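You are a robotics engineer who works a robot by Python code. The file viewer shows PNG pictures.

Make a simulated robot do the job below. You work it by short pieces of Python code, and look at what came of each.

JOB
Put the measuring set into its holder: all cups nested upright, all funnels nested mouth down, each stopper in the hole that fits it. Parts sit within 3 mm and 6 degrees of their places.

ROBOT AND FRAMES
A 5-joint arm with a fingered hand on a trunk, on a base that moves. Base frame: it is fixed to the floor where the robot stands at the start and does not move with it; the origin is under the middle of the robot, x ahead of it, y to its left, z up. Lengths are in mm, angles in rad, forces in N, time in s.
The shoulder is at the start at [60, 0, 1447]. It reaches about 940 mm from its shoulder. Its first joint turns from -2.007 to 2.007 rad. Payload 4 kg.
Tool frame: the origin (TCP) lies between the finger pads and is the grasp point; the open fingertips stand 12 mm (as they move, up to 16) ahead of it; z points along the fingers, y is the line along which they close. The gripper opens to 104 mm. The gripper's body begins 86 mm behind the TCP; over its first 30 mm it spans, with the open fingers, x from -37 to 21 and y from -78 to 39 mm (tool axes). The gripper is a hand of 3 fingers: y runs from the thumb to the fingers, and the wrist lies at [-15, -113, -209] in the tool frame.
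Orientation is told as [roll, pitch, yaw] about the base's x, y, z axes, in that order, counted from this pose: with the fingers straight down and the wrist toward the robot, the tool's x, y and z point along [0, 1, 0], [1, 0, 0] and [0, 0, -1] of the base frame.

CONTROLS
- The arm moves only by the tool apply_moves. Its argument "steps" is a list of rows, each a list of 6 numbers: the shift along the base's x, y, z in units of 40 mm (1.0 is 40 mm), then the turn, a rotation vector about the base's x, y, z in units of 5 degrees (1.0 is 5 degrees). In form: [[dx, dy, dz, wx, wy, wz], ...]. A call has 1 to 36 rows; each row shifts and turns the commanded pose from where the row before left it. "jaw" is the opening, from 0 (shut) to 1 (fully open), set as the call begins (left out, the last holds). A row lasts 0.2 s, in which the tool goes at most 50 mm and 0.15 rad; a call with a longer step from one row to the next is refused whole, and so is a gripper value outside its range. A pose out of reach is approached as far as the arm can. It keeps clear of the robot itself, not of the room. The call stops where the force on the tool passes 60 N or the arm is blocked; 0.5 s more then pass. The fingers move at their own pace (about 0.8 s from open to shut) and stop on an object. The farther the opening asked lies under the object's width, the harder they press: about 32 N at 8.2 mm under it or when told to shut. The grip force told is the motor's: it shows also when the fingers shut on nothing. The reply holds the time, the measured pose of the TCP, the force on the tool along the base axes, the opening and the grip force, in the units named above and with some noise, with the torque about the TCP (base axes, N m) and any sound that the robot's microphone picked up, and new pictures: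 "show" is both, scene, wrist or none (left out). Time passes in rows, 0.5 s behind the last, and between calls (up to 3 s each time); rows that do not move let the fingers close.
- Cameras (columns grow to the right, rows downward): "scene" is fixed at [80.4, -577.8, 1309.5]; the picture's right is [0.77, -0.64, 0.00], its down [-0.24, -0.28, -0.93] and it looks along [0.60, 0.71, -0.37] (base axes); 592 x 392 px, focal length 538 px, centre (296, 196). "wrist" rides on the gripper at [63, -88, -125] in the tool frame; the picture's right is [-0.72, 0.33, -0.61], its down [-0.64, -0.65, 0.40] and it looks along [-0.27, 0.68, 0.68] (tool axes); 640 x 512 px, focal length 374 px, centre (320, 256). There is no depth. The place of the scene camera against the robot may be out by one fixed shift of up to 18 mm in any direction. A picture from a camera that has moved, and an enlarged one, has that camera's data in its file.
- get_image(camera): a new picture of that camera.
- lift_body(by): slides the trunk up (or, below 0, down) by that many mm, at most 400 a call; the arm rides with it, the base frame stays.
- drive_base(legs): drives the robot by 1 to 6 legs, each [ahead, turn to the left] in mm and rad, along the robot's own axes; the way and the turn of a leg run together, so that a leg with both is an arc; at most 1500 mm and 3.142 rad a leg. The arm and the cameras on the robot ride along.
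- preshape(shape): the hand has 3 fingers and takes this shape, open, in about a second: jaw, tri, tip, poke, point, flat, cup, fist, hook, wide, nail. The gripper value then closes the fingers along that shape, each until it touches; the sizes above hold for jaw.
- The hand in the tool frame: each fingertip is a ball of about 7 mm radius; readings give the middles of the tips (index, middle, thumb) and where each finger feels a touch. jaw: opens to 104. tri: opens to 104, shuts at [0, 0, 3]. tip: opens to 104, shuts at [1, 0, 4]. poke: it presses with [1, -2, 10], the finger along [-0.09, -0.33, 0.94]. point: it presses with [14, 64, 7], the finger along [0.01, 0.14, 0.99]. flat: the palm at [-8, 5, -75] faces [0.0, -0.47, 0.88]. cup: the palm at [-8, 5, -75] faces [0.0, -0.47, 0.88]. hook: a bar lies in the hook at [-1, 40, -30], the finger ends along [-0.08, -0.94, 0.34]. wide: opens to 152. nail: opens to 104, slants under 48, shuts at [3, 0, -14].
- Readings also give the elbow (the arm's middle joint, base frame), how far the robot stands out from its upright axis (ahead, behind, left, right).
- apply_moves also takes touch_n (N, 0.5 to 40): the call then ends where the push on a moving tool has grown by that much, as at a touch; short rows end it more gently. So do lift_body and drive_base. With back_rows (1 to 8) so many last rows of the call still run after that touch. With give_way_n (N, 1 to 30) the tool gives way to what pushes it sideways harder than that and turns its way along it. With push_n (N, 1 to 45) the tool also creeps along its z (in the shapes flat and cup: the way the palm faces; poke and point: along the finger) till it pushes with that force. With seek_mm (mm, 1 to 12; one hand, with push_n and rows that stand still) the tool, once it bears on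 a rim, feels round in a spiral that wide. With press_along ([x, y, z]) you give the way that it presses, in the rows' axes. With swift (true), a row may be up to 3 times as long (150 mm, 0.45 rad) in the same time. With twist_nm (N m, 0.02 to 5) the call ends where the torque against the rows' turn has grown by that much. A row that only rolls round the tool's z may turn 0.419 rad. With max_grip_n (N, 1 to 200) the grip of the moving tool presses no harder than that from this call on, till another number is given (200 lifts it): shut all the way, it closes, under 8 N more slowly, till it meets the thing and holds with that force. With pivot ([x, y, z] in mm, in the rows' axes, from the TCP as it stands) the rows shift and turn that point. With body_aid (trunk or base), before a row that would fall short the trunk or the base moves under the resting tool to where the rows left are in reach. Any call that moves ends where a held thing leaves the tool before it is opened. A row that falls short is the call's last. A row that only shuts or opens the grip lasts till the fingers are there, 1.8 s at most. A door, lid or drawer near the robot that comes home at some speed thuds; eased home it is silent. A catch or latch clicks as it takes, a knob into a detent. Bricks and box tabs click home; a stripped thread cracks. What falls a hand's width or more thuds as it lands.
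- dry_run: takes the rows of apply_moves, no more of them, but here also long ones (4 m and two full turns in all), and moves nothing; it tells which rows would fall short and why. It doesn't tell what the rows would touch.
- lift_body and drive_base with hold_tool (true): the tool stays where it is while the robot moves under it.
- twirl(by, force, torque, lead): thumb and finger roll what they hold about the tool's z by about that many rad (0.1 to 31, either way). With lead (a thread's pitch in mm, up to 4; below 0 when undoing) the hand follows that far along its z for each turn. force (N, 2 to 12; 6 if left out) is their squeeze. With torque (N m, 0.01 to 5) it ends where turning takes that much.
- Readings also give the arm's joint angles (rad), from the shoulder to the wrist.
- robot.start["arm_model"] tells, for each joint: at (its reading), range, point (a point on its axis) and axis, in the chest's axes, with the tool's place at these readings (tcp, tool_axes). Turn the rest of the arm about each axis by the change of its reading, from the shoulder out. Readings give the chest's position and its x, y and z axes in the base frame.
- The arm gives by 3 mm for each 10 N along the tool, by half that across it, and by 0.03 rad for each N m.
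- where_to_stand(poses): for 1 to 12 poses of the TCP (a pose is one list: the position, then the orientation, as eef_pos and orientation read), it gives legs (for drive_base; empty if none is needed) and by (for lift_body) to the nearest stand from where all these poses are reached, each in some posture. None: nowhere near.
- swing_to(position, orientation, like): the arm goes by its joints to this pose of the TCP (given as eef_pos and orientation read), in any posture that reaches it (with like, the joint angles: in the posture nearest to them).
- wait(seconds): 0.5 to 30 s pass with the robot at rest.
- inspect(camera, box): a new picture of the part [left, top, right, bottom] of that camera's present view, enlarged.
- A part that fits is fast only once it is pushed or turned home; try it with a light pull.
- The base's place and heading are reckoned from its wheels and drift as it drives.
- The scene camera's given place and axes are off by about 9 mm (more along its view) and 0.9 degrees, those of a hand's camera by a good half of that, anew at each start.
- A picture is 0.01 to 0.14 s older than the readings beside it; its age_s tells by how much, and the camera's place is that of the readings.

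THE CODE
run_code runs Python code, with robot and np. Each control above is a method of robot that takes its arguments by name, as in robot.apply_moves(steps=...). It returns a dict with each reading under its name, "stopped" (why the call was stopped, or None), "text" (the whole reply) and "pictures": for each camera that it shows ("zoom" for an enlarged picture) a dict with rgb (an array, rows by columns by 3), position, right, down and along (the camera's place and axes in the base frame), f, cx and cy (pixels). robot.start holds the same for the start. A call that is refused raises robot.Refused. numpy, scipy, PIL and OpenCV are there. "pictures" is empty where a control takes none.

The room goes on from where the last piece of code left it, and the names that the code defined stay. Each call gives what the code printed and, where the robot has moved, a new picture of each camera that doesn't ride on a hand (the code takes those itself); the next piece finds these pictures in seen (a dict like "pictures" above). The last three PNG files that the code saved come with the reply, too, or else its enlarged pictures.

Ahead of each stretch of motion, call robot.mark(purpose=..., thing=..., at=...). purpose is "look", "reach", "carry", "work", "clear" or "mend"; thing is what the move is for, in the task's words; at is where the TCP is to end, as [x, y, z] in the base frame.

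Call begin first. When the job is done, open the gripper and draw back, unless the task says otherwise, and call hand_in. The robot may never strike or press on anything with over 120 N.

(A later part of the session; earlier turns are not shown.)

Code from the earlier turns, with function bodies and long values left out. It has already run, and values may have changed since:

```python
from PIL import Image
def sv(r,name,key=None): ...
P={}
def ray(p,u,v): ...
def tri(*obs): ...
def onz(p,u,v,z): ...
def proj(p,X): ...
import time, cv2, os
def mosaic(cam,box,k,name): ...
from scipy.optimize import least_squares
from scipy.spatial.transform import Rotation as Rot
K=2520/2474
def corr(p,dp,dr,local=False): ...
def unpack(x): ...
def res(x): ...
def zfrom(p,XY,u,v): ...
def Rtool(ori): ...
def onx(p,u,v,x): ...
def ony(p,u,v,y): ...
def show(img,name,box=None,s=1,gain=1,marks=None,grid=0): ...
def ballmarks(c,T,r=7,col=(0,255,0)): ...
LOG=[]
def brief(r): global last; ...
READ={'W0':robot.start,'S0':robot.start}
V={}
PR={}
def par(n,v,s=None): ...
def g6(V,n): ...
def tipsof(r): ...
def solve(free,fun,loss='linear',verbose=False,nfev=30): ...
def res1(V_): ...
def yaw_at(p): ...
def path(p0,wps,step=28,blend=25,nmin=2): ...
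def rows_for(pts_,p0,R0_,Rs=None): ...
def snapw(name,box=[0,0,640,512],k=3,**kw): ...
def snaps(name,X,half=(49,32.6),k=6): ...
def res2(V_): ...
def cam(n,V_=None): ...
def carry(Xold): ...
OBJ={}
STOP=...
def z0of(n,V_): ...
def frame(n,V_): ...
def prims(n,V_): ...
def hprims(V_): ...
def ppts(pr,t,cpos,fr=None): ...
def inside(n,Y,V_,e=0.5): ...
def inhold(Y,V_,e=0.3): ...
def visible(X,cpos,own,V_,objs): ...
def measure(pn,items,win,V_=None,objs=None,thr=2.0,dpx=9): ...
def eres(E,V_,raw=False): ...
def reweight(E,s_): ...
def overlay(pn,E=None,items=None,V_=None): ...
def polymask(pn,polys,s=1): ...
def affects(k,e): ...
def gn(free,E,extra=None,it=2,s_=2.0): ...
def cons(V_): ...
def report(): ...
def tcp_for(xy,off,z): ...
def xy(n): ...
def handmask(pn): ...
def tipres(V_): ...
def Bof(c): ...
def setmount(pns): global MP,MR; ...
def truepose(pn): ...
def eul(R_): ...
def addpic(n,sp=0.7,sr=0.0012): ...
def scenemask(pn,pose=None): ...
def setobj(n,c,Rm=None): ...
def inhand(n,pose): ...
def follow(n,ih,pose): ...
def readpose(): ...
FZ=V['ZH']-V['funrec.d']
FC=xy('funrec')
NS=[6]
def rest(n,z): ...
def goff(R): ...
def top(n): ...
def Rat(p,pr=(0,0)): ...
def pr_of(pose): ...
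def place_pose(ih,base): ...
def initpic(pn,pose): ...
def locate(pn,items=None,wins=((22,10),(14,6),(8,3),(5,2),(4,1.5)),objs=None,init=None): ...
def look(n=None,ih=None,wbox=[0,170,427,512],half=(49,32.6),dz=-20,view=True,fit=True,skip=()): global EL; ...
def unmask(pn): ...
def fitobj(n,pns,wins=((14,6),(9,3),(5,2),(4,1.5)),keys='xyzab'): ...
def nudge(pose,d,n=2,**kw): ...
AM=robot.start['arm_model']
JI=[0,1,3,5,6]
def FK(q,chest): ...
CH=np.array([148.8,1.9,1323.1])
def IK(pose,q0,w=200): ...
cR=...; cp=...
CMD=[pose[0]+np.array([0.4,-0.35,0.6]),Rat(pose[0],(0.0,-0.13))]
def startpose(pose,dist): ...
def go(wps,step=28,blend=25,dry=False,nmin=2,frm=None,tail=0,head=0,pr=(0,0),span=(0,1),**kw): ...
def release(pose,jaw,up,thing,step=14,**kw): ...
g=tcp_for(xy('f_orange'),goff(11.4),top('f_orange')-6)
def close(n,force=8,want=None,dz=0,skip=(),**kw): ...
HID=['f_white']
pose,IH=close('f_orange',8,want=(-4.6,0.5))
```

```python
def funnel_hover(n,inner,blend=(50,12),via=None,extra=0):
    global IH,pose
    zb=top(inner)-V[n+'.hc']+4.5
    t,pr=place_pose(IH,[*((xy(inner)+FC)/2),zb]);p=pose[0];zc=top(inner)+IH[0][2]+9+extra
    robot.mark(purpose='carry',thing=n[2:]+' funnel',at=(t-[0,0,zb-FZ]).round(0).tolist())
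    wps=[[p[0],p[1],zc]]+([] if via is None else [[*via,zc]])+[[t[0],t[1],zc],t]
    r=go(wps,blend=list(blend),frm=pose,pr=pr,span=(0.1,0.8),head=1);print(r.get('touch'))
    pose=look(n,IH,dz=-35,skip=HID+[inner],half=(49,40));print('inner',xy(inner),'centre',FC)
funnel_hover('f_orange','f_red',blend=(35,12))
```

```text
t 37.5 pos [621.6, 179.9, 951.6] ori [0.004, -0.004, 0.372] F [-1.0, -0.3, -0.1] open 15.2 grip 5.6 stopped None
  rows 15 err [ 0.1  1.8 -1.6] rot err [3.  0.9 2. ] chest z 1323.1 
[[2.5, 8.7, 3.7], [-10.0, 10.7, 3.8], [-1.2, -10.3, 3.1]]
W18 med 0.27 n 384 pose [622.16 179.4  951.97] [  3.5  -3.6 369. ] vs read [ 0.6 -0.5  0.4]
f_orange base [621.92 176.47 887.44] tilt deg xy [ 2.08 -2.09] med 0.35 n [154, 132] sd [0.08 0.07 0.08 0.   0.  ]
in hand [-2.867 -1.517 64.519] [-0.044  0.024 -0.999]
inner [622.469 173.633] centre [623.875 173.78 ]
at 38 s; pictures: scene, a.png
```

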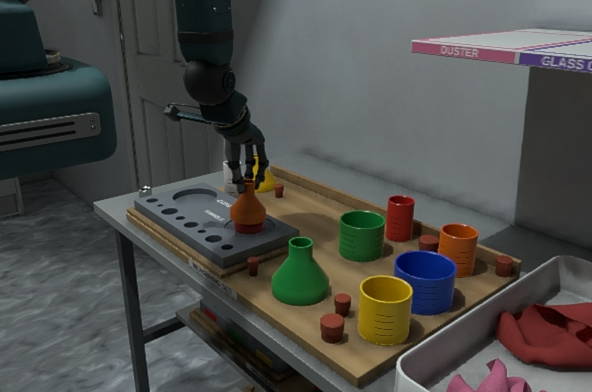

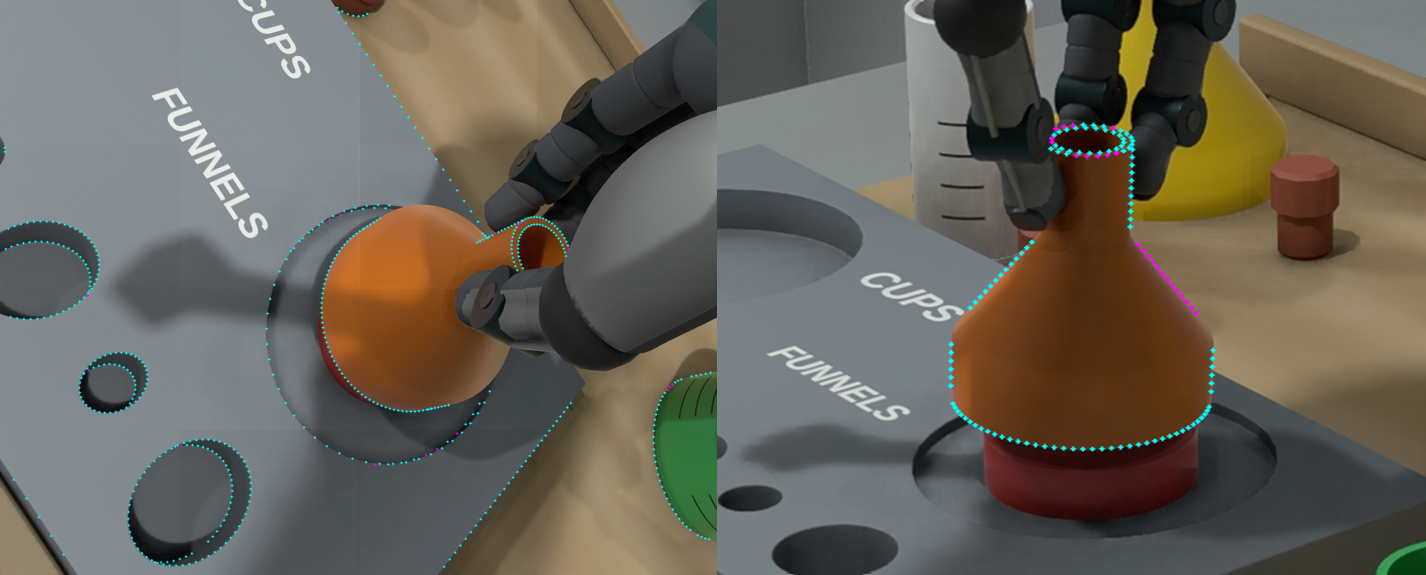

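```python
def funnel_down(n,inner,wc=0.65):
    global IH,pose
    IH=inhand(n,pose);t,pr=place_pose(IH,[*(xy(inner)*(1-wc)+FC*wc),FZ+0.2]);print(t,pr)
    go([[t[0],t[1],pose[0][2]-5],t],step=5,blend=3,frm=pose,pr=pr,span=(0,0.4),touch_n=3)
    pose=look(n,IH,dz=-32,skip=HID+[inner],half=(49,40));print('target',FC,FZ)
funnel_down('f_orange','f_red')
```

```text
[620.95  178.858 929.904] [-0.025 -0.07 ]
t 39.4 pos [619.8, 178.8, 929.3] ori [-0.041, -0.022, 0.433] F [0.3, 0.2, -0.3] open 15.2 grip 5.8 stopped None
  rows 7 err [-1.1 -0.1 -0.6] rot err [ 1.4  3.2 -1.9] chest z 1323.1 
W19 med 0.26 n 414 pose [620.05 178.87 930.25] [-41.7 -22.9 433.4] vs read [0.2 0.1 1. ]
f_orange base [622.6  173.7  865.94] tilt deg xy [-0.11  0.  ] med 0.49 n [153, 128] sd [0.08 0.08 0.08 0.   0.  ]
in hand [-3.081 -1.325 64.486] [-0.041  0.021 -0.999]
target [623.875 173.78 ] 865.3535726861506
at 39 s; pictures: scene, a.png
```

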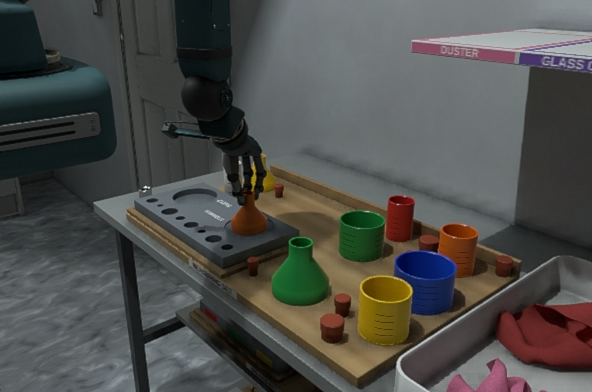

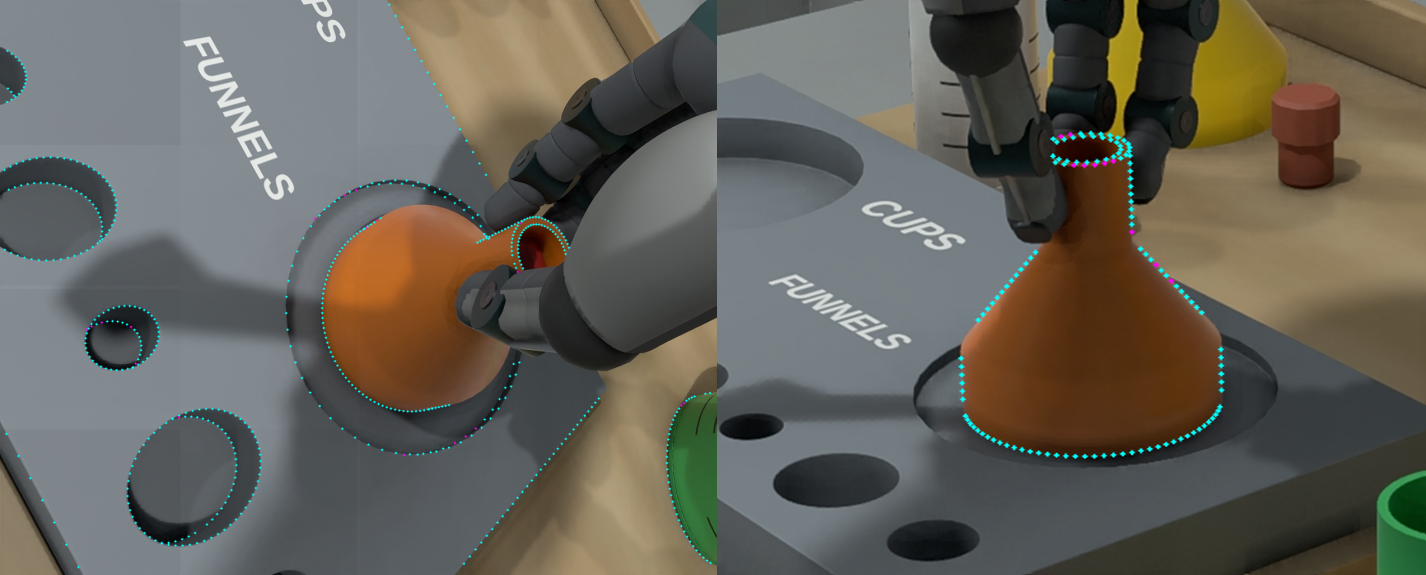

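```python
def nudge(pose,d,n=2,**kw): return go([pose[0]+np.array(d,float)],step=100,nmin=n,frm=pose,pr=None,**kw)
IH=inhand('f_orange',pose);c,Rm=frame('f_orange',V)
d=np.r_[0.75*(FC-c[:2]),FZ-c[2]];nudge(pose,d,n=1)
pose=(pose[0]+d,pose[1])
release(pose,0.37,28,'orange funnel');V['f_orange.x']+=d[0];rest('f_orange',FZ);HID=['f_white','f_red']
pose=look('f_orange',dz=-45,skip=HID,half=(49,40));print('target',FC,FZ);rest('f_orange',FZ)
```

```text
t 40.1 pos [620.4, 178.2, 930.9] ori [-0.041, -0.022, 0.432] F [-0.5, -0.9, -0.2] open 15.7 grip 6.0 stopped None
  rows 1 err [-0.6 -0.7  1.2] rot err [ 1.1  2.2 -2.1] chest z 1323.1 
t 42.2 pos [619.8, 178.2, 959.2] ori [-0.041, -0.024, 0.433] F [0.9, -0.2, 0.3] open 37.8 grip 0.1 stopped None
  rows 4 err [-1.2 -0.7  1.5] rot err [ 2.3  0.7 -1.7] chest z 1323.0 
W20 med 0.27 n 441 pose [619.95 178.08 958.48] [-42.1 -24.1 432.9] vs read [ 0.2 -0.1 -0.7]
f_orange base [624.01 173.49 865.26] tilt deg xy [0.09 0.04] med 0.25 n [173, 147] sd [0.09 0.08 0.07 0.   0.  ]
in hand [-1.946 -0.494 93.399] [-0.042  0.026 -0.999]
target [623.875 173.78 ] 865.3535726861506
at 42 s; pictures: scene, a.png
```

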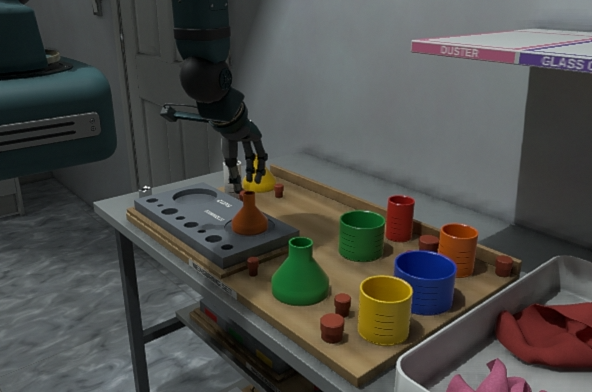

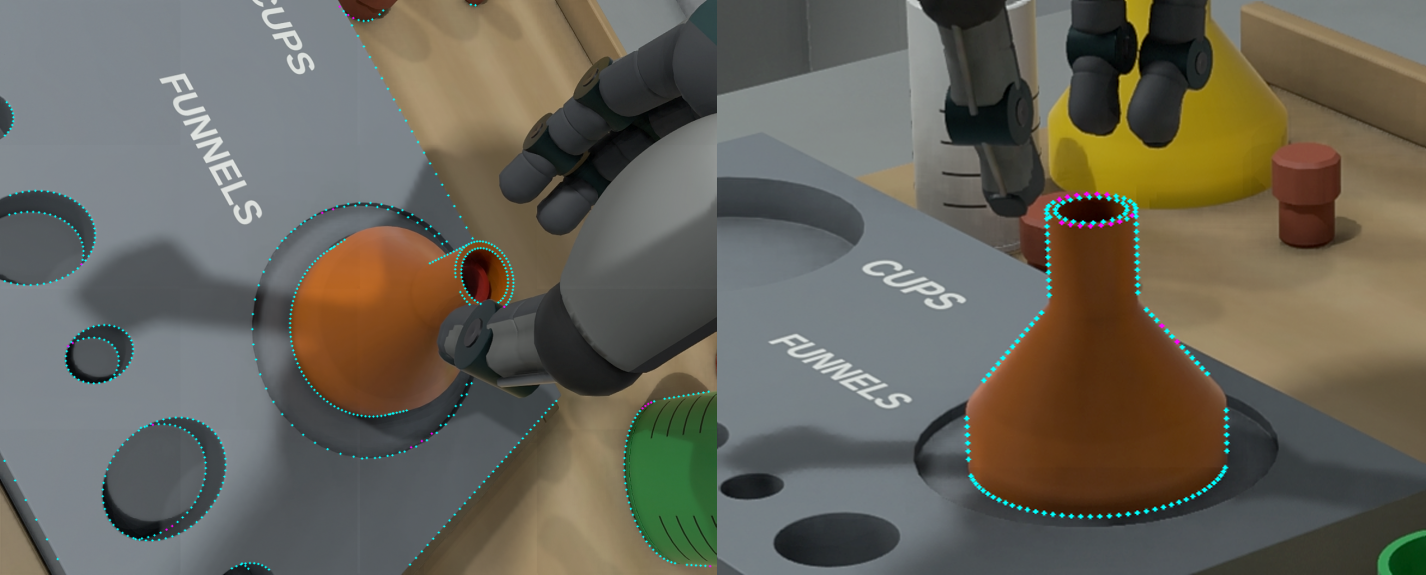

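```python
c3,c4,cS=cam('W3'),cam('W4'),cam('S0')
print('rail foot',onz(c3,77/.6,67/.6,V['ZT']),onz(c4,240/.6,2/.6,V['ZT']),onz(cS,2165*K,695*K,V['ZT']),onz(cS,1200*K,312*K,V['ZT']))
xr=onz(c4,240/.6,2/.6,V['ZT'])[0]
print('rail top',onx(cS,943*K,148*K,xr),onx(cS,2165*K,625*K,xr),onx(cS,2407*K,724*K,xr), 'tray BR',onz(cS,2413*K,795*K,V['ZT']))
csf=cam('S0f');w=onz(csf,905,455,V['ZT']-18);print('wall',w,onz(csf,1540,672,V['ZT']-18))
for xb in (w[0]-20,w[0],w[0]+20):
    b=onx(csf,1580,86,xb);f_=ony(csf,1237,122,b[1]);print('shelf back',b,'front',f_,'under',ony(csf,1233,155,b[1]))
print('bin',tri((csf,1675,768),(cam('W2'),1312/.8,1088/.8)),tri((csf,1675,768),(c3,912/.6,857/.6)))
show(P['S0']['rgb'],'a',box=[2120,580,2520,900],s=2.5,gain=1.5,grid=50)
```

```text
rail foot [890.601 450.887 839.291] [890.067 368.709 839.291] [ 894.552 -145.92   839.291] [884.863 280.869 839.291]
rail top [890.067 453.413 862.889] [ 890.067 -145.098  864.237] [ 890.067 -222.735  863.051] tray BR [ 895.501 -225.591  839.291]
wall [1120.924  594.977  821.291] [1121.227  -92.352  821.291]
shelf back [1100.924  -64.803 1219.414] front [ 761.072  -64.803 1217.334] under [ 760.031  -64.803 1201.436]
shelf back [1120.924  -54.524 1217.906] front [ 774.36   -54.524 1215.784] under [ 773.299  -54.524 1199.573]
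shelf back [1140.924  -44.245 1216.397] front [ 787.649  -44.245 1214.235] under [ 786.567  -44.245 1197.71 ]
bin (array([ 916.8, -273.1,  889.3]), [1.9, 1.9]) (array([ 918.8, -273.6,  891. ]), [4.4, 4.4])
at 42 s; pictures: a.png
```

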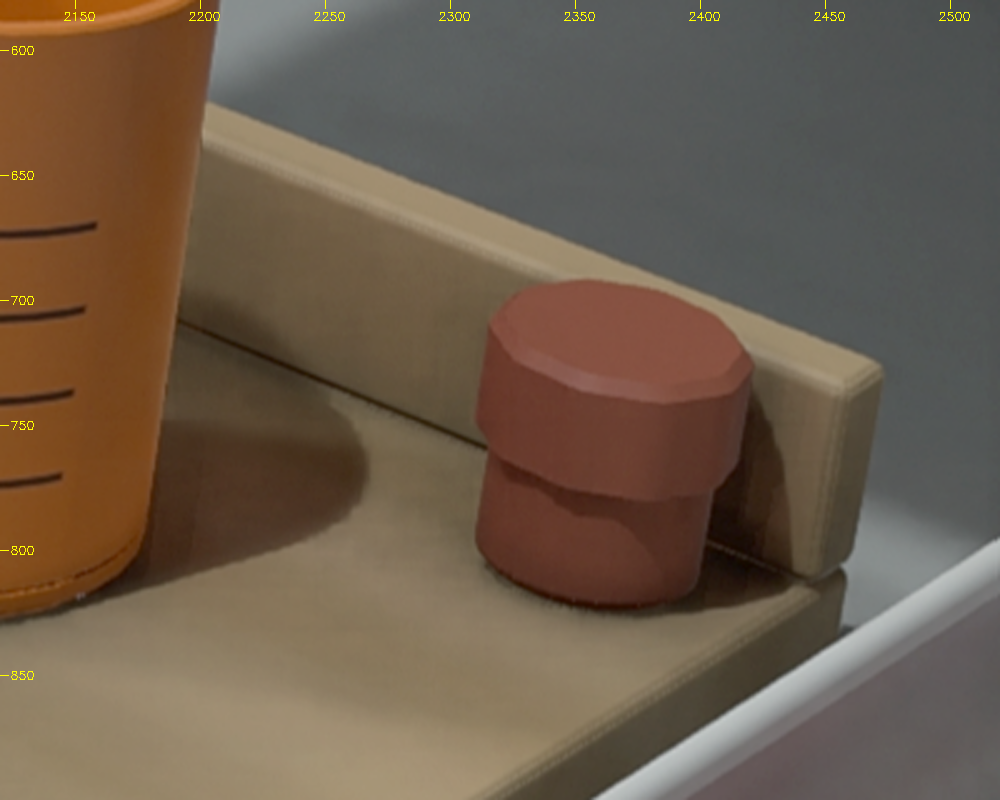

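```python
for n in STOP: V[n+'.hs']=16.0
def handspheres(op):
    h=op/2+7;S=[]
    for x in(6,-11):
        for y,z,r_ in((h,4,8),(h+2,7,6),(h+(7 if op<70 else 2),-13,10),(h+(9 if op<70 else 0),-25,9),(30+0.35*h,-38,11),(24+0.2*h,-60,11)):S.append((x-(4 if (x<0 and z<-10) else 0),y,z,r_))
    for y,z,r_ in((-h,3,9),(-h-3,7,6),(-h-6,-17,12),(-25-0.5*h,-32,11),(-30-0.35*h,-47,12),(-33-0.2*h,-70,16)):S.append((0,y,z,r_))
    S+=[(-6,15,-95,28),(-8,-30,-110,38),(63,-88,-125,22),(63,-102,-139,22),(-12,-70,-150,42),(-15,-113,-209,52)]
    return np.array(S,float)
def boxd(X,lo,hi): return np.linalg.norm(np.maximum(0,np.maximum(np.array(lo)-X,X-np.array(hi))),axis=-1)
def objd(X,n):
    c,_=frame(n,V);rho=np.hypot(X[:,0]-c[0],X[:,1]-c[1]);z=X[:,2]-c[2];H=V[n+'.H'];zz=np.linspace(0,H,40)
    rr=np.interp(zz,[0,V[n+'.hs'],V[n+'.hc'],200],[V[n+'.R']]*2+[V[n+'.r']]*2) if OBJ[n]=='fun' else np.full(40,V[n+'.R'])
    return np.hypot(np.maximum(0,rho[:,None]-rr),z[:,None]-zz).min(1)
def clear(pts_,op,pr=(0,0),ignore=(),held=None,ih=None,lim=14):
    S=handspheres(op);best={}
    if held:
        for zz in np.linspace(2,V[held+'.H']*(1 if OBJ[held]!='fun' else .25),4):
            for a in np.linspace(0,6.28,16,endpoint=False):S=np.vstack([S,[*(ih[0]+np.array([np.cos(a),np.sin(a),0])*(V[held+'.R']-2)+ih[1]*zz),2]])
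    pts_=np.atleast_2d(pts_);Q=[pts_[0]]
    for a,b in zip(pts_[:-1],pts_[1:]):Q+=list(np.linspace(a,b,int(np.linalg.norm(b-a)/5)+2)[1:])
    for p in Q:
        R_=Rat(p,pr);X=p+S[:,:3]@R_.T;r_=S[:,3]
        D={n:objd(X,n) for n in OBJ if n not in ignore and n!=held}
        if 'holder' not in ignore:D['holder']=boxd(X,[513.9,99,839],[683.6,438.6,V['ZH']])
        D['rail']=boxd(X,[890,-226,839],[898,454,863.5]);D['bin']=boxd(X,[480,-600,820],[935,-255,892]);D['shelf']=boxd(X,[758,-900,1196],[1130,-42,1218])
        for n,d in D.items():
            d=d-r_;i=d.argmin()
            if d[i]<best.get(n,(lim,))[0]:best[n]=(round(float(d[i]),1),int(i),p.round(0).tolist())
    print('clear',best)
def reach(n,name,op,zg,want,zc=None,blend=25,via=(),pr=(0,0),dry=False,**kw):
    global pose
    g=place_tcp(xy(n),want,zg,pr);zc=pose[0][2] if zc is None else zc
    wps=[np.array(v,float) for v in via]+[[g[0],g[1],zc],g]
    clear(path(pose[0],wps,28,blend),op,pr,ignore=[n])
    if dry: go(wps,frm=pose,blend=blend,pr=pr,dry=True);return
    robot.mark(purpose='reach',thing=name,at=g.round(0).tolist())
    go(wps,frm=pose,blend=blend,jaw=min(1,op/104),pr=pr,span=(0,0.7),**kw)
    pose=look(skip=HID);c=np.r_[xy(n),zg-3.5];print('off',(pose[1].T@(c-pose[0])).round(2),'want',want)
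def place_tcp(XY,off,z,pr=(0,0)):
    p=np.array([XY[0],XY[1],z],float)
    for _ in range(3):p[:2]=np.array(XY)-(Rat(p,pr)@np.array([off[0],off[1],3.5]))[:2]
    return p
reach('sB','18 mm stopper',37.8,top('sB')-1.5,(-4.8,0.2),zc=935,blend=35)
```

```text
clear {'f_orange': (6.2, 13, [648.0, 199.0, 955.0])}
t 45.1 pos [803.5, 315.9, 868.1] ori [0.0, 0.002, 0.466] F [0.7, 0.2, -0.6] open 37.8 grip 0.0 stopped None
  rows 13 err [ 0.2 -0.4  0.8] rot err [-0.9  1.8  1. ] chest z 1323.1 
W21 med 0.98 n 234 pose [803.56 316.16 867.45] [ -0.6   3.4 466. ] vs read [ 0.1  0.3 -0.6]
off [-4.51  0.01  3.67] want (-4.8, 0.2)
at 45 s; pictures: scene, a.png
```

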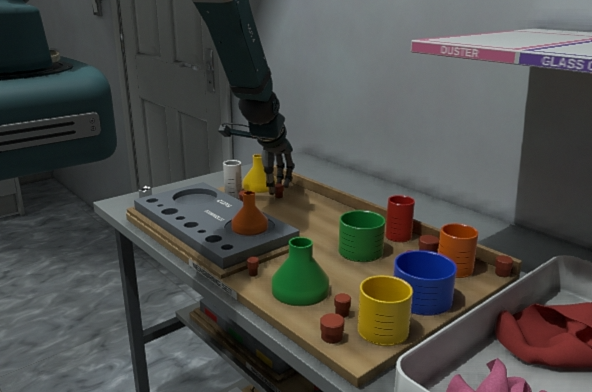

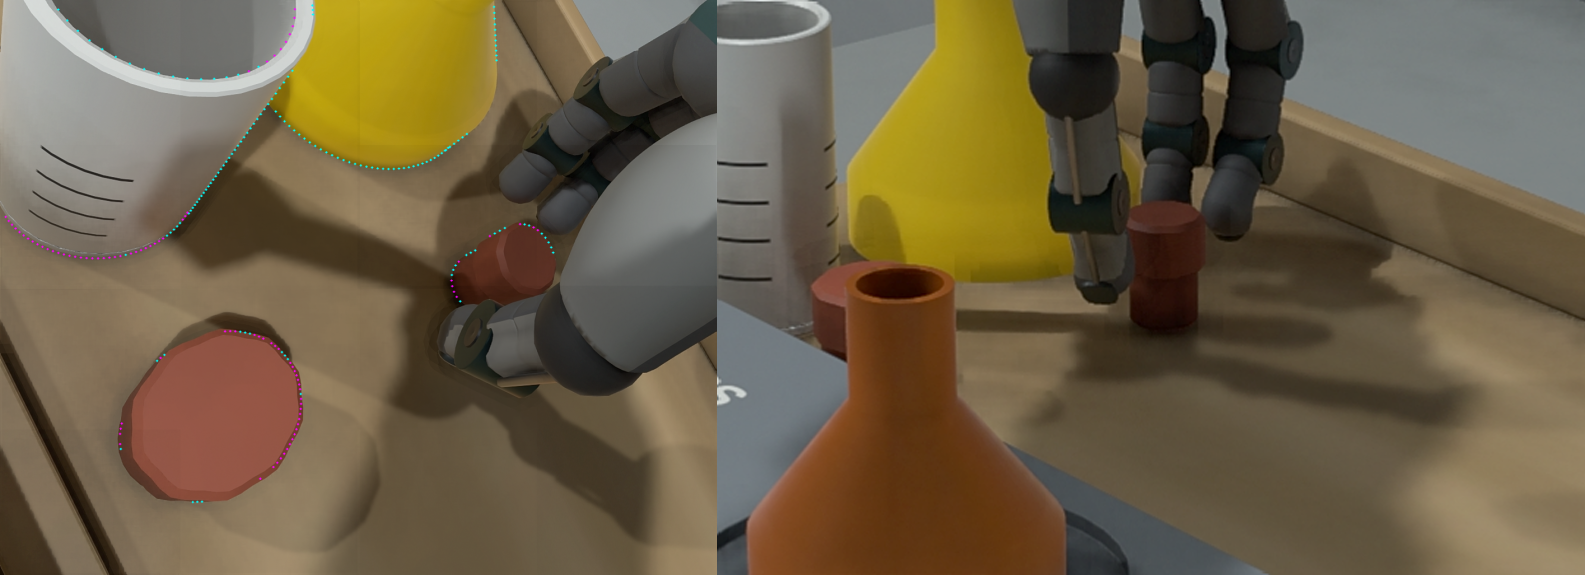

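```python
pose,IH=close('sB',8,dz=0)
def big(n,s=1.0):
    w,s_=f'W{NS[0]}',f'S{NS[0]}h';c,Rm=frame(n,V);X=c+Rm[:,2]*V[n+'.H']/2;ims=[]
    for pn,mm in((w,40),(s_,40)):
        cc=cam(pn);u=proj(cc,X);h=int(mm*s*cc['f']/((X-cc['position'])@cc['along']));im=overlay(pn,EL)
        im=cv2.copyMakeBorder(im,h,h,h,h,cv2.BORDER_CONSTANT)[int(u[1]):int(u[1])+2*h,int(u[0]):int(u[0])+2*h];ims.append(cv2.resize(im,(620,620),interpolation=cv2.INTER_CUBIC))
    Image.fromarray(np.hstack(ims)).save('a.png')
big('sB')
```

```text
t 46.6 pos [803.5, 315.9, 868.5] ori [0.0, 0.001, 0.466] F [-0.3, -0.4, 0.6] open 13.6 grip 4.5 stopped None
[[6.4, 10.9, 4.2], [-10.4, 14.8, 3.9], [-1.3, -20.0, 3.8]] touch [[2.3, 7.1, 4.0], [-9.7, 7.7, 3.9], [-1.6, -12.7, 3.2]]
W22 med 1.0 n 208 pose [803.64 316.2  867.99] [ -1.    2.2 466.4] vs read [ 0.1  0.3 -0.5]
sB base [804.2  310.69 839.55] tilt deg xy [-0.61 -0.46] med 0.52 n [38, 26] sd [0.51 0.26 0.37 0.01 0.03]
in hand [-5.14  -1.911 28.45 ] [-0.003 -0.015 -1.   ]
at 47 s; pictures: scene, a.png
```

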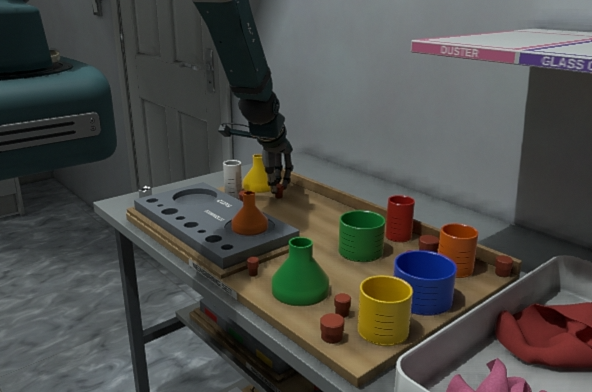

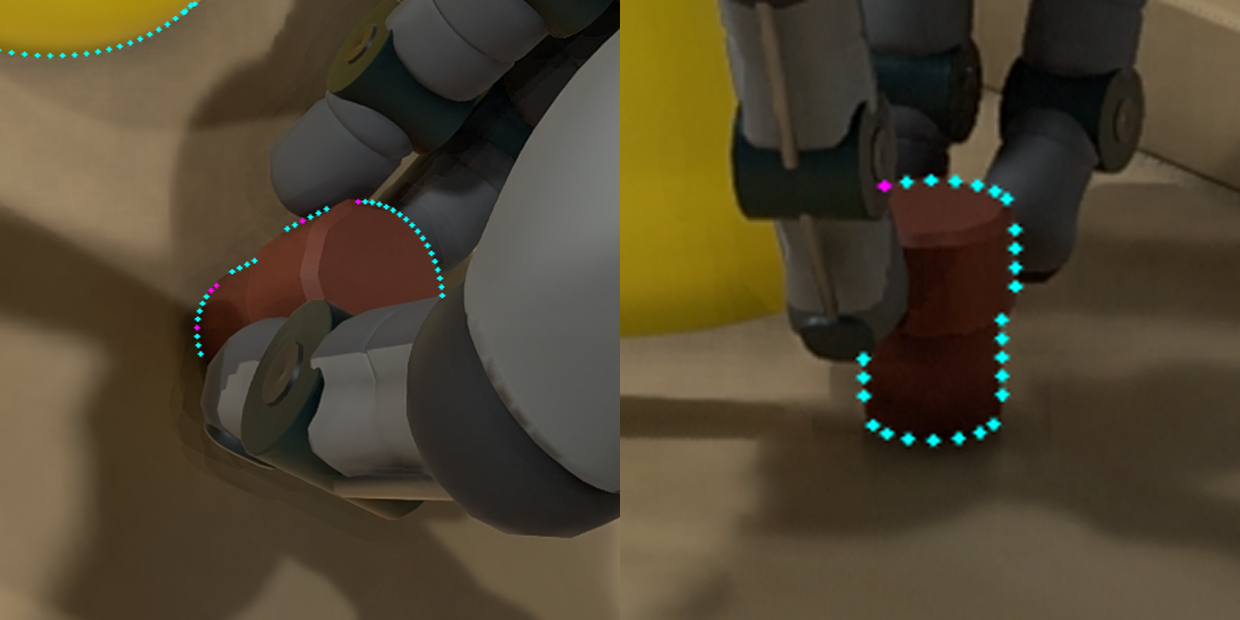

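```python
def clear(pts_,op,pr=(0,0),ignore=(),held=None,ih=None,lim=14,need=3.0,skipend=0):
    S=handspheres(op);best={}
    if held:
        for zz in np.linspace(2,V[held+'.H']*(1 if OBJ[held]!='fun' else .25),4):
            for a in np.linspace(0,6.28,16,endpoint=False):S=np.vstack([S,[*(ih[0]+np.array([np.cos(a),np.sin(a),0])*(V[held+'.R']-2)+ih[1]*zz),2]])
    pts_=np.atleast_2d(pts_);Q=[pts_[0]]
    for a,b in zip(pts_[:-1],pts_[1:]):Q+=list(np.linspace(a,b,int(np.linalg.norm(b-a)/5)+2)[1:])
    for p in Q:
        if skipend and np.linalg.norm(p-Q[-1])<skipend:continue
        R_=Rat(p,pr);X=p+S[:,:3]@R_.T;r_=S[:,3]
        D={n:objd(X,n) for n in OBJ if n not in ignore and n!=held and n not in HID}
        if 'holder' not in ignore:D['holder']=boxd(X,[513.9,99,839],[683.6,438.6,V['ZH']])
        D['rail']=boxd(X,[890,-226,839],[898,454,863.5]);D['bin']=boxd(X,[480,-600,820],[935,-255,892]);D['shelf']=boxd(X,[758,-900,1196],[1130,-42,1218])
        for n,d in D.items():
            d=d-r_;i=d.argmin()
            if d[i]<best.get(n,(lim,))[0]:best[n]=(round(float(d[i]),1),int(i),p.round(0).tolist())
    print('clear',best)
    if best and min(v[0] for v in best.values())<need: raise RuntimeError('too close')
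def stop_hover(n,zc,via=(),blend=20,gap=3.0,need=3.0,dry=False):
    global pose,IH
    h=STOP[n][1];t,pr=place_pose(IH,[*xy(h),V['ZH']+gap]);p=pose[0]
    wps=[[p[0],p[1],zc]]+[np.array(v,float) for v in via]+[[t[0],t[1],max(t[2]+14,zc if not len(via) else via[-1][2])],t]
    clear(np.vstack([p,path(p,wps,28,blend)]),2*V[n+'.R'],(0,0),held=n,ih=IH,skipend=8,need=need)
    if dry: go(wps,blend=blend,frm=pose,pr=pr,dry=True);return
    robot.mark(purpose='carry',thing=f'{STOP[n][0]} mm stopper',at=(t-[0,0,16+gap]).round(0).tolist())
    r=go(wps,blend=blend,frm=pose,pr=pr,span=(0.15,0.85));print(r.get('touch'))
    pose=look(n,IH,dz=-15,skip=HID,view=False);big(n);c,Rm=frame(n,V);print('hole',h,xy(h),'err',(c[:2]-xy(h)).round(2),'gap',round(c[2]-V['ZH'],2))
stop_hover('sB',915)
```

```text
clear {'holder': (12.6, 24, [546.0, 296.0, 910.0])}
t 49.9 pos [540.6, 296.7, 900.7] ori [-0.004, 0.014, 0.696] F [-0.7, -0.2, 0.2] open 14.1 grip 5.9 stopped None
  rows 14 err [0.3 0.9 0.4] rot err [ 0.3 -1.4 -1.2] chest z 1323.1 
[[3.4, 8.9, 4.8], [-9.5, 8.8, 4.1], [-1.9, -11.5, 2.1]]
W23 med 0.49 n 334 pose [540.71 296.33 900.57] [ -3.   14.8 696.1] vs read [ 0.1 -0.4 -0.1]
sB base [543.19 291.37 872.87] tilt deg xy [0.16 0.59] med 0.56 n [37, 32] sd [0.42 0.32 0.32 0.02 0.02]
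in hand [-5.315 -0.872 27.733] [ 0.003 -0.006 -1.   ]
hole h4 [541.901 290.278] err [1.29 1.09] gap 3.99
at 50 s; pictures: scene, a.png
```

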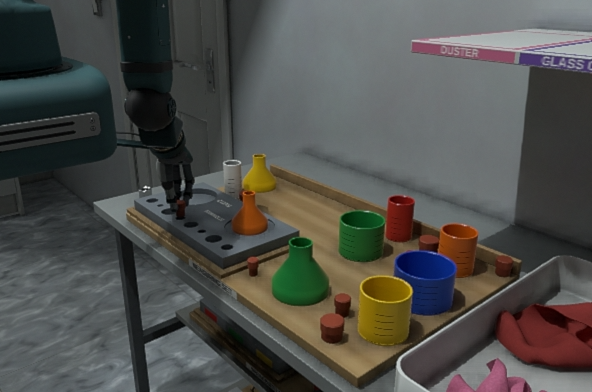

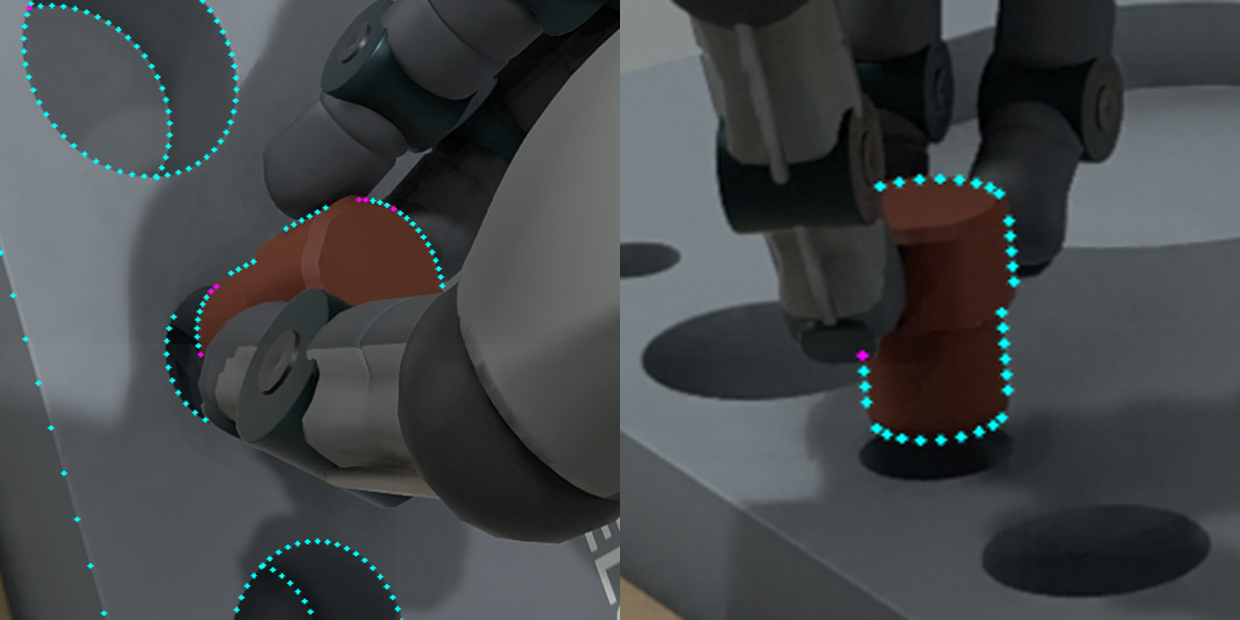

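```python
def stop_down(n,depth=15.5,touch=3,lev=True):
    global pose,IH
    h=STOP[n][1];IH=inhand(n,pose);c,Rm=frame(n,V)
    if lev and np.hypot(*Rm[:2,2])>np.radians(1.3): t,pr=place_pose(IH,[*xy(h),V['ZH']-depth])
    else: pr=None;t=pose[0]+np.r_[xy(h)-c[:2],V['ZH']-depth-c[2]]
    gap=c[2]-V['ZH'];wps=([[t[0],t[1],pose[0][2]-0.3*gap]] if gap>0.5 else [])+[t]
    r=go(wps,step=3.5,blend=1,frm=pose,pr=pr,span=(0,0.2),touch_n=touch);print(r.get('touch'))
    pose=look(n,IH,dz=-10,skip=HID,view=False);big(n);c,Rm=frame(n,V);print('hole',h,'err',(c[:2]-xy(h)).round(2),'depth',round(V['ZH']-c[2],2))
stop_down('sB')
```

```text
t 52.2 pos [539.1, 295.9, 881.8] ori [-0.002, 0.016, 0.696] F [0.7, -0.2, -0.3] open 14.8 grip 6.2 stopped stopped in row 8: the force on the tool changed by as much as was asked; the commanded pose now lies on the row's line, as far along as the tool got
t: 52.2
eef_pos: [539.1, 295.9, 881.8]
orientation: [-0.002, 0.016, 0.696]
contact_force: [0.7, -0.2, -0.3]
ft_torque: [0.01, 0.0, -0.04]
opening: 14.8
finger_force: 6.2
shape: jaw
fingertips: [[6.2, 10.2, 2.9], [-10.8, 15.3, 3.5], [0.0, -16.9, 3.0]]
touch: [[2.8, 8.1, 4.0], [-9.0, 9.9, 4.2], [-1.7, -11.3, 3.2]]
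joint angles: [-0.695, 1.084, 0.0, 2.121, 0.0, -0.693, -0.003]
elbow: [453.1, 205.6, 1
  rows 8 err [-0.3  0.7  0.7] rot err [ 0.1  1.4 -1.1] chest z 1323.0 
[[2.8, 8.1, 4.0], [-9.0, 9.9, 4.2], [-1.7, -11.3, 3.2]]
W24 med 0.46 n 258 pose [539.67 295.61 881.85] [ -2.5  15.4 696.2] vs read [ 0.6 -0.3  0.1]
sB base [541.98 290.81 854.42] tilt deg xy [ 1.74 -1.05] med 0.77 n [23, 12] sd [1.43 0.95 0.54 0.04 0.06]
in hand [-5.094 -0.88  27.465] [-0.036 -0.004 -0.999]
hole h4 err [0.08 0.53] depth 14.45
at 52 s; pictures: scene, a.png
```

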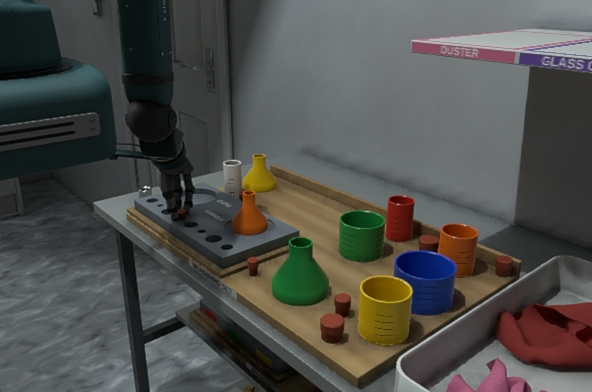

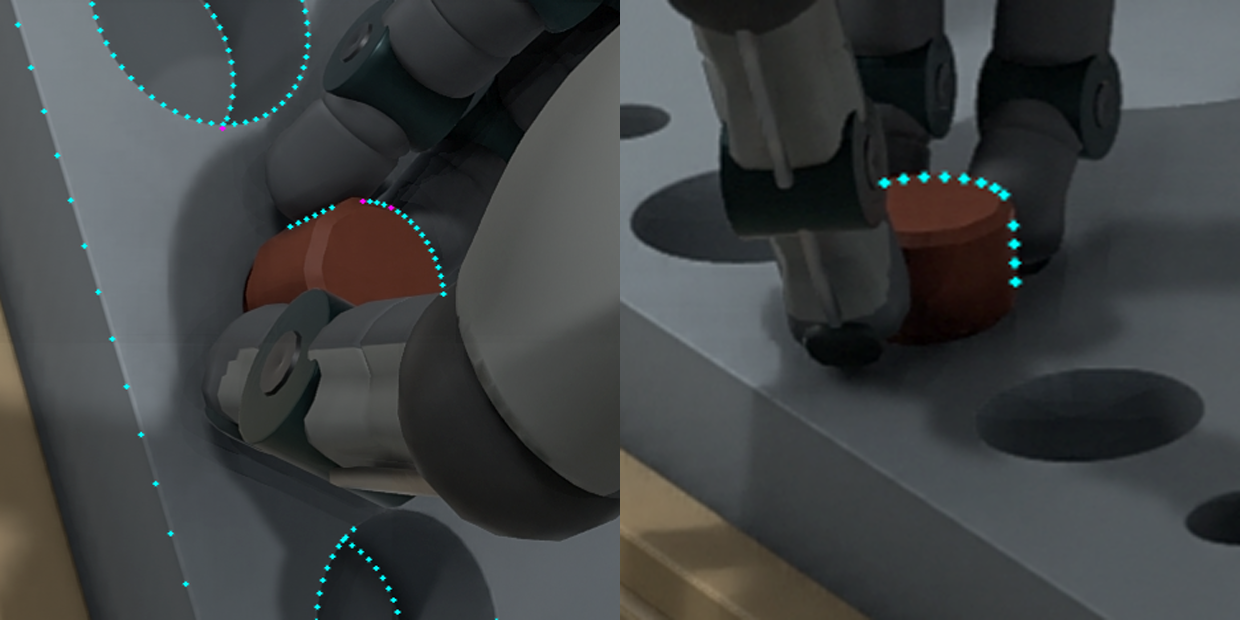

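```python
def release(pose,op,up,thing,step=14,pre=0.0,**kw):
    t=pose[0]+[0,0,up];robot.mark(purpose='clear',thing=thing,at=t.round(0).tolist())
    if not pre: return go([t],step=step,frm=pose,head=1,jaw=op/104,pr=None,**kw)
    pts_=path(pose[0]+[0,0,pre],[t],step);rows=[[0,0,pre/80,0,0,0]]*2+[[*map(float,d/40),0,0,0] for d in np.diff(np.vstack([pose[0]+[0,0,pre],pts_]),axis=0)]
    CMD[0]=CMD[0]+[0,0,up];return brief(robot.apply_moves(steps=rows,jaw=op/104,**kw))
def stop_release(n,op,up=26):
    global pose
    h=STOP[n][1];release(pose,op,up,f'{STOP[n][0]} mm stopper',pre=0.8);setobj(n,[*xy(h),V['ZH']-15.5])
    PR[n+'.a']=PR[n+'.b']=(0,0.02)
    pose=look(n,dz=-28,skip=HID,view=False);big(n);c,Rm=frame(n,V);print('hole',h,'err',(c[:2]-xy(h)).round(2),'depth',round(V['ZH']-c[2],2),'top',round(top(n),2))
stop_release('sB',38)
```

```text
t 54.3 pos [539.4, 295.0, 910.7] ori [-0.004, 0.014, 0.696] F [0.0, 0.1, -0.1] open 38.6 grip 0.0 stopped None
W25 med 0.26 n 338 pose [539.57 295.61 909.21] [ -2.9  14.6 695.9] vs read [ 0.2  0.6 -1.5]
sB base [542.57 290.55 853.25] tilt deg xy [0.02 0.01] med 0.3 n [25, 19] sd [0.5  0.47 0.31 0.02 0.02]
in hand [-5.647 -0.124 55.988] [-0.003 -0.014 -1.   ]
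hole h4 err [0.67 0.27] depth 15.62 top 882.74
at 54 s; pictures: scene, a.png
```

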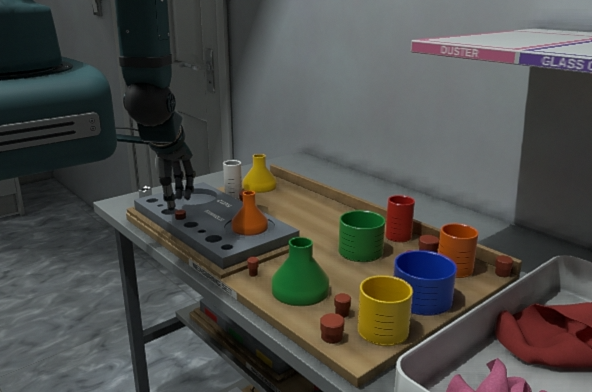

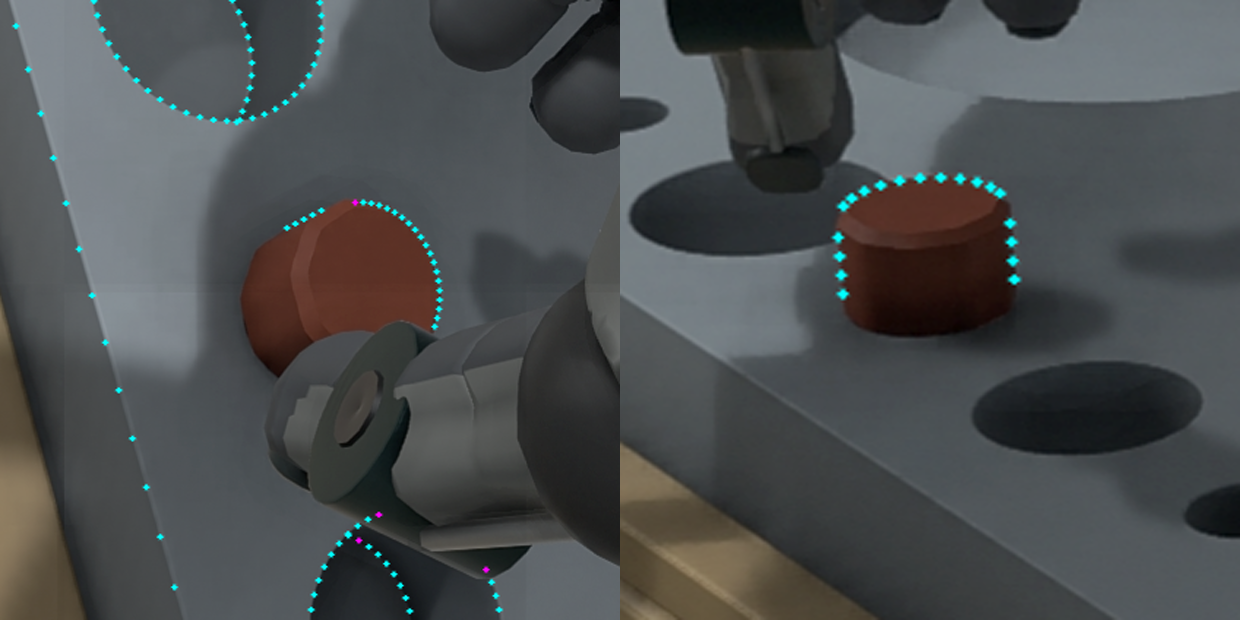

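```python
def reach(n,name,op,zg,want,zc=None,blend=25,via=(),pr=(0,0),dry=False,need=3.0,**kw):
    global pose
    g=place_tcp(xy(n),want,zg,pr);zc=pose[0][2] if zc is None else zc
    wps=[np.array(v,float) for v in via]+[[g[0],g[1],zc],g]
    pts_=path(pose[0],wps,28,blend);clear(pts_,op,pr,ignore=[n],need=need)
    far=[p for p in np.vstack([np.linspace(a,b,6) for a,b in zip(pts_[:-1],pts_[1:])]) if np.hypot(*(p[:2]-g[:2]))>2.5]
    dm=min((objd(p+handspheres(op)[:,:3]@Rat(p,pr).T,n)-handspheres(op)[:,3]).min() for p in far);print('own',round(dm,1))
    if dm<0.5: raise RuntimeError('own')
    if dry: go(wps,frm=pose,blend=blend,pr=pr,dry=True);return
    robot.mark(purpose='reach',thing=name,at=g.round(0).tolist())
    go(wps,frm=pose,blend=blend,jaw=min(1,op/104),pr=pr,span=(0,0.7),**kw)
    pose=look(skip=HID);c=np.r_[xy(n),zg-3.5];print('off',(pose[1].T@(c-pose[0])).round(2),'want',want)
reach('sA','27 mm stopper',42,top('sA')-0.8,(-4.6,-1.2),blend=22,need=1.5)
```

```text
clear {'sB': (13.5, 13, [576.0, 302.0, 909.0]), 'c_white': (5.0, 2, [707.0, 323.0, 905.0]), 'holder': (1.8, 12, [718.0, 325.0, 872.0])}
own 17.1
t 56.7 pos [717.8, 324.5, 867.9] ori [-0.001, 0.004, 0.544] F [0.1, -0.7, 0.4] open 41.6 grip 0.1 stopped None
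  rows 10 err [-0.6 -0.7 -0.1] rot err [-2.9  2.9  2.8] chest z 1323.1 
W26 med 0.54 n 232 pose [717.82 324.45 868.3 ] [ -0.4   4.2 540.7] vs read [ 0.  -0.   0.4]
off [-4.3  -0.28  3.82] want (-4.6, -1.2)
at 57 s; pictures: scene, a.png
```

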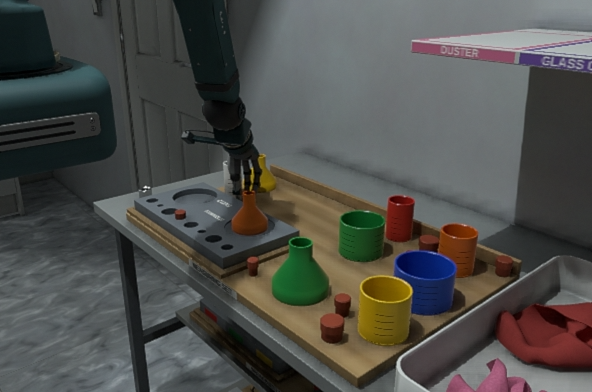

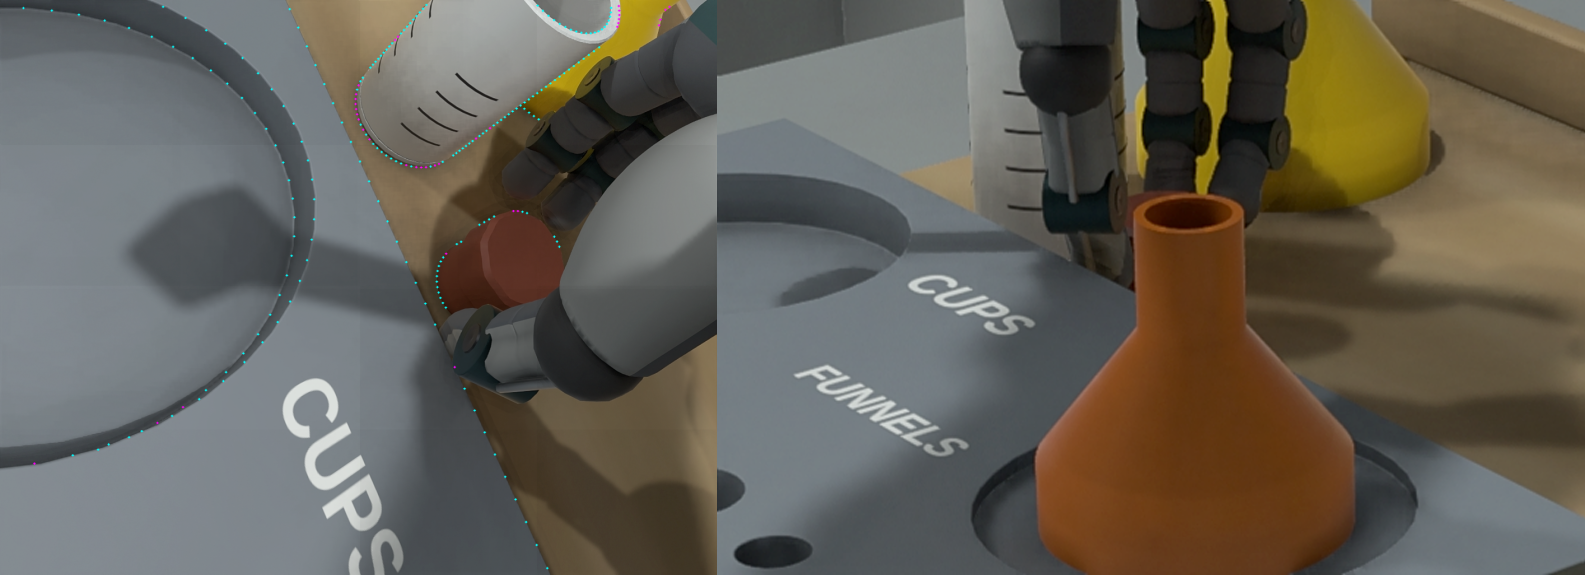

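```python
def grab_stop(n,force=8,want=None,**kw):
    global pose,IH
    pose,IH=close(n,force,want=want,view=False,**kw);big(n);Image.open('a.png').save('b.png')
    assert last['finger_force']>2.5 and abs(IH[0][0]+4.5)<4 and abs(IH[0][1])<5 and IH[1][2]<-0.99,'check grip'
grab_stop('sA')
IH=(IH[0],(IH[1]+np.array([0,0,-1]))/2)
stop_hover('sA',915,blend=14,need=2)
```

```text
t 58.0 pos [717.2, 324.4, 869.6] ori [-0.001, 0.002, 0.544] F [0.5, 0.4, -0.8] open 24.4 grip 4.5 stopped None
[[7.0, 16.9, 4.2], [-11.1, 20.1, 2.9], [-0.5, -21.4, 3.5]] touch [[4.4, 13.0, 3.8], [-9.4, 14.3, 2.7], [-1.6, -16.2, 3.3]]
W27 med 0.59 n 206 pose [717.13 324.06 868.54] [ -0.5   3.1 540.6] vs read [-0.1 -0.3 -1.1]
sA base [718.93 319.08 838.96] tilt deg xy [1.04 0.25] med 0.52 n [53, 0] sd [0.94 0.3  1.3  0.02 0.04]
in hand [-5.18  -0.925 29.582] [-0.006  0.015 -1.   ]
clear {'c_white': (6.7, 4, [717.0, 324.0, 869.0]), 'holder': (5.5, 12, [717.0, 324.0, 869.0]), 'sB': (12.2, 25, [549.0, 258.0, 913.0])}
t 60.7 pos [538.8, 254.0, 904.0] ori [-0.003, -0.011, 0.622] F [0.6, -0.3, -0.3] open 24.3 grip 6.7 stopped None
  rows 11 err [-0.6 -0.7  2.6] rot err [ 2.1 -2.9 -0.2] chest z 1323.1 
[[3.8, 12.0, 4.0], [-9.4, 14.6, 4.1], [-1.1, -14.9, 3.6]]
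W28 med 0.25 n 339 pose [539.3  253.75 903.26] [ -3.8 -10.2 622.6] vs read [ 0.5 -0.3 -0.7]
sA base [541.19 249.37 874.44] tilt deg xy [ 0.44 -1.31] med 0.49 n [50, 40] sd [0.4  0.31 0.27 0.02 0.02]
in hand [-4.553 -1.314 28.829] [-0.027  0.003 -1.   ]
hole h5 [541.857 249.984] err [-0.66 -0.62] gap 5.56
at 61 s; pictures: scene, b.png, a.png
```

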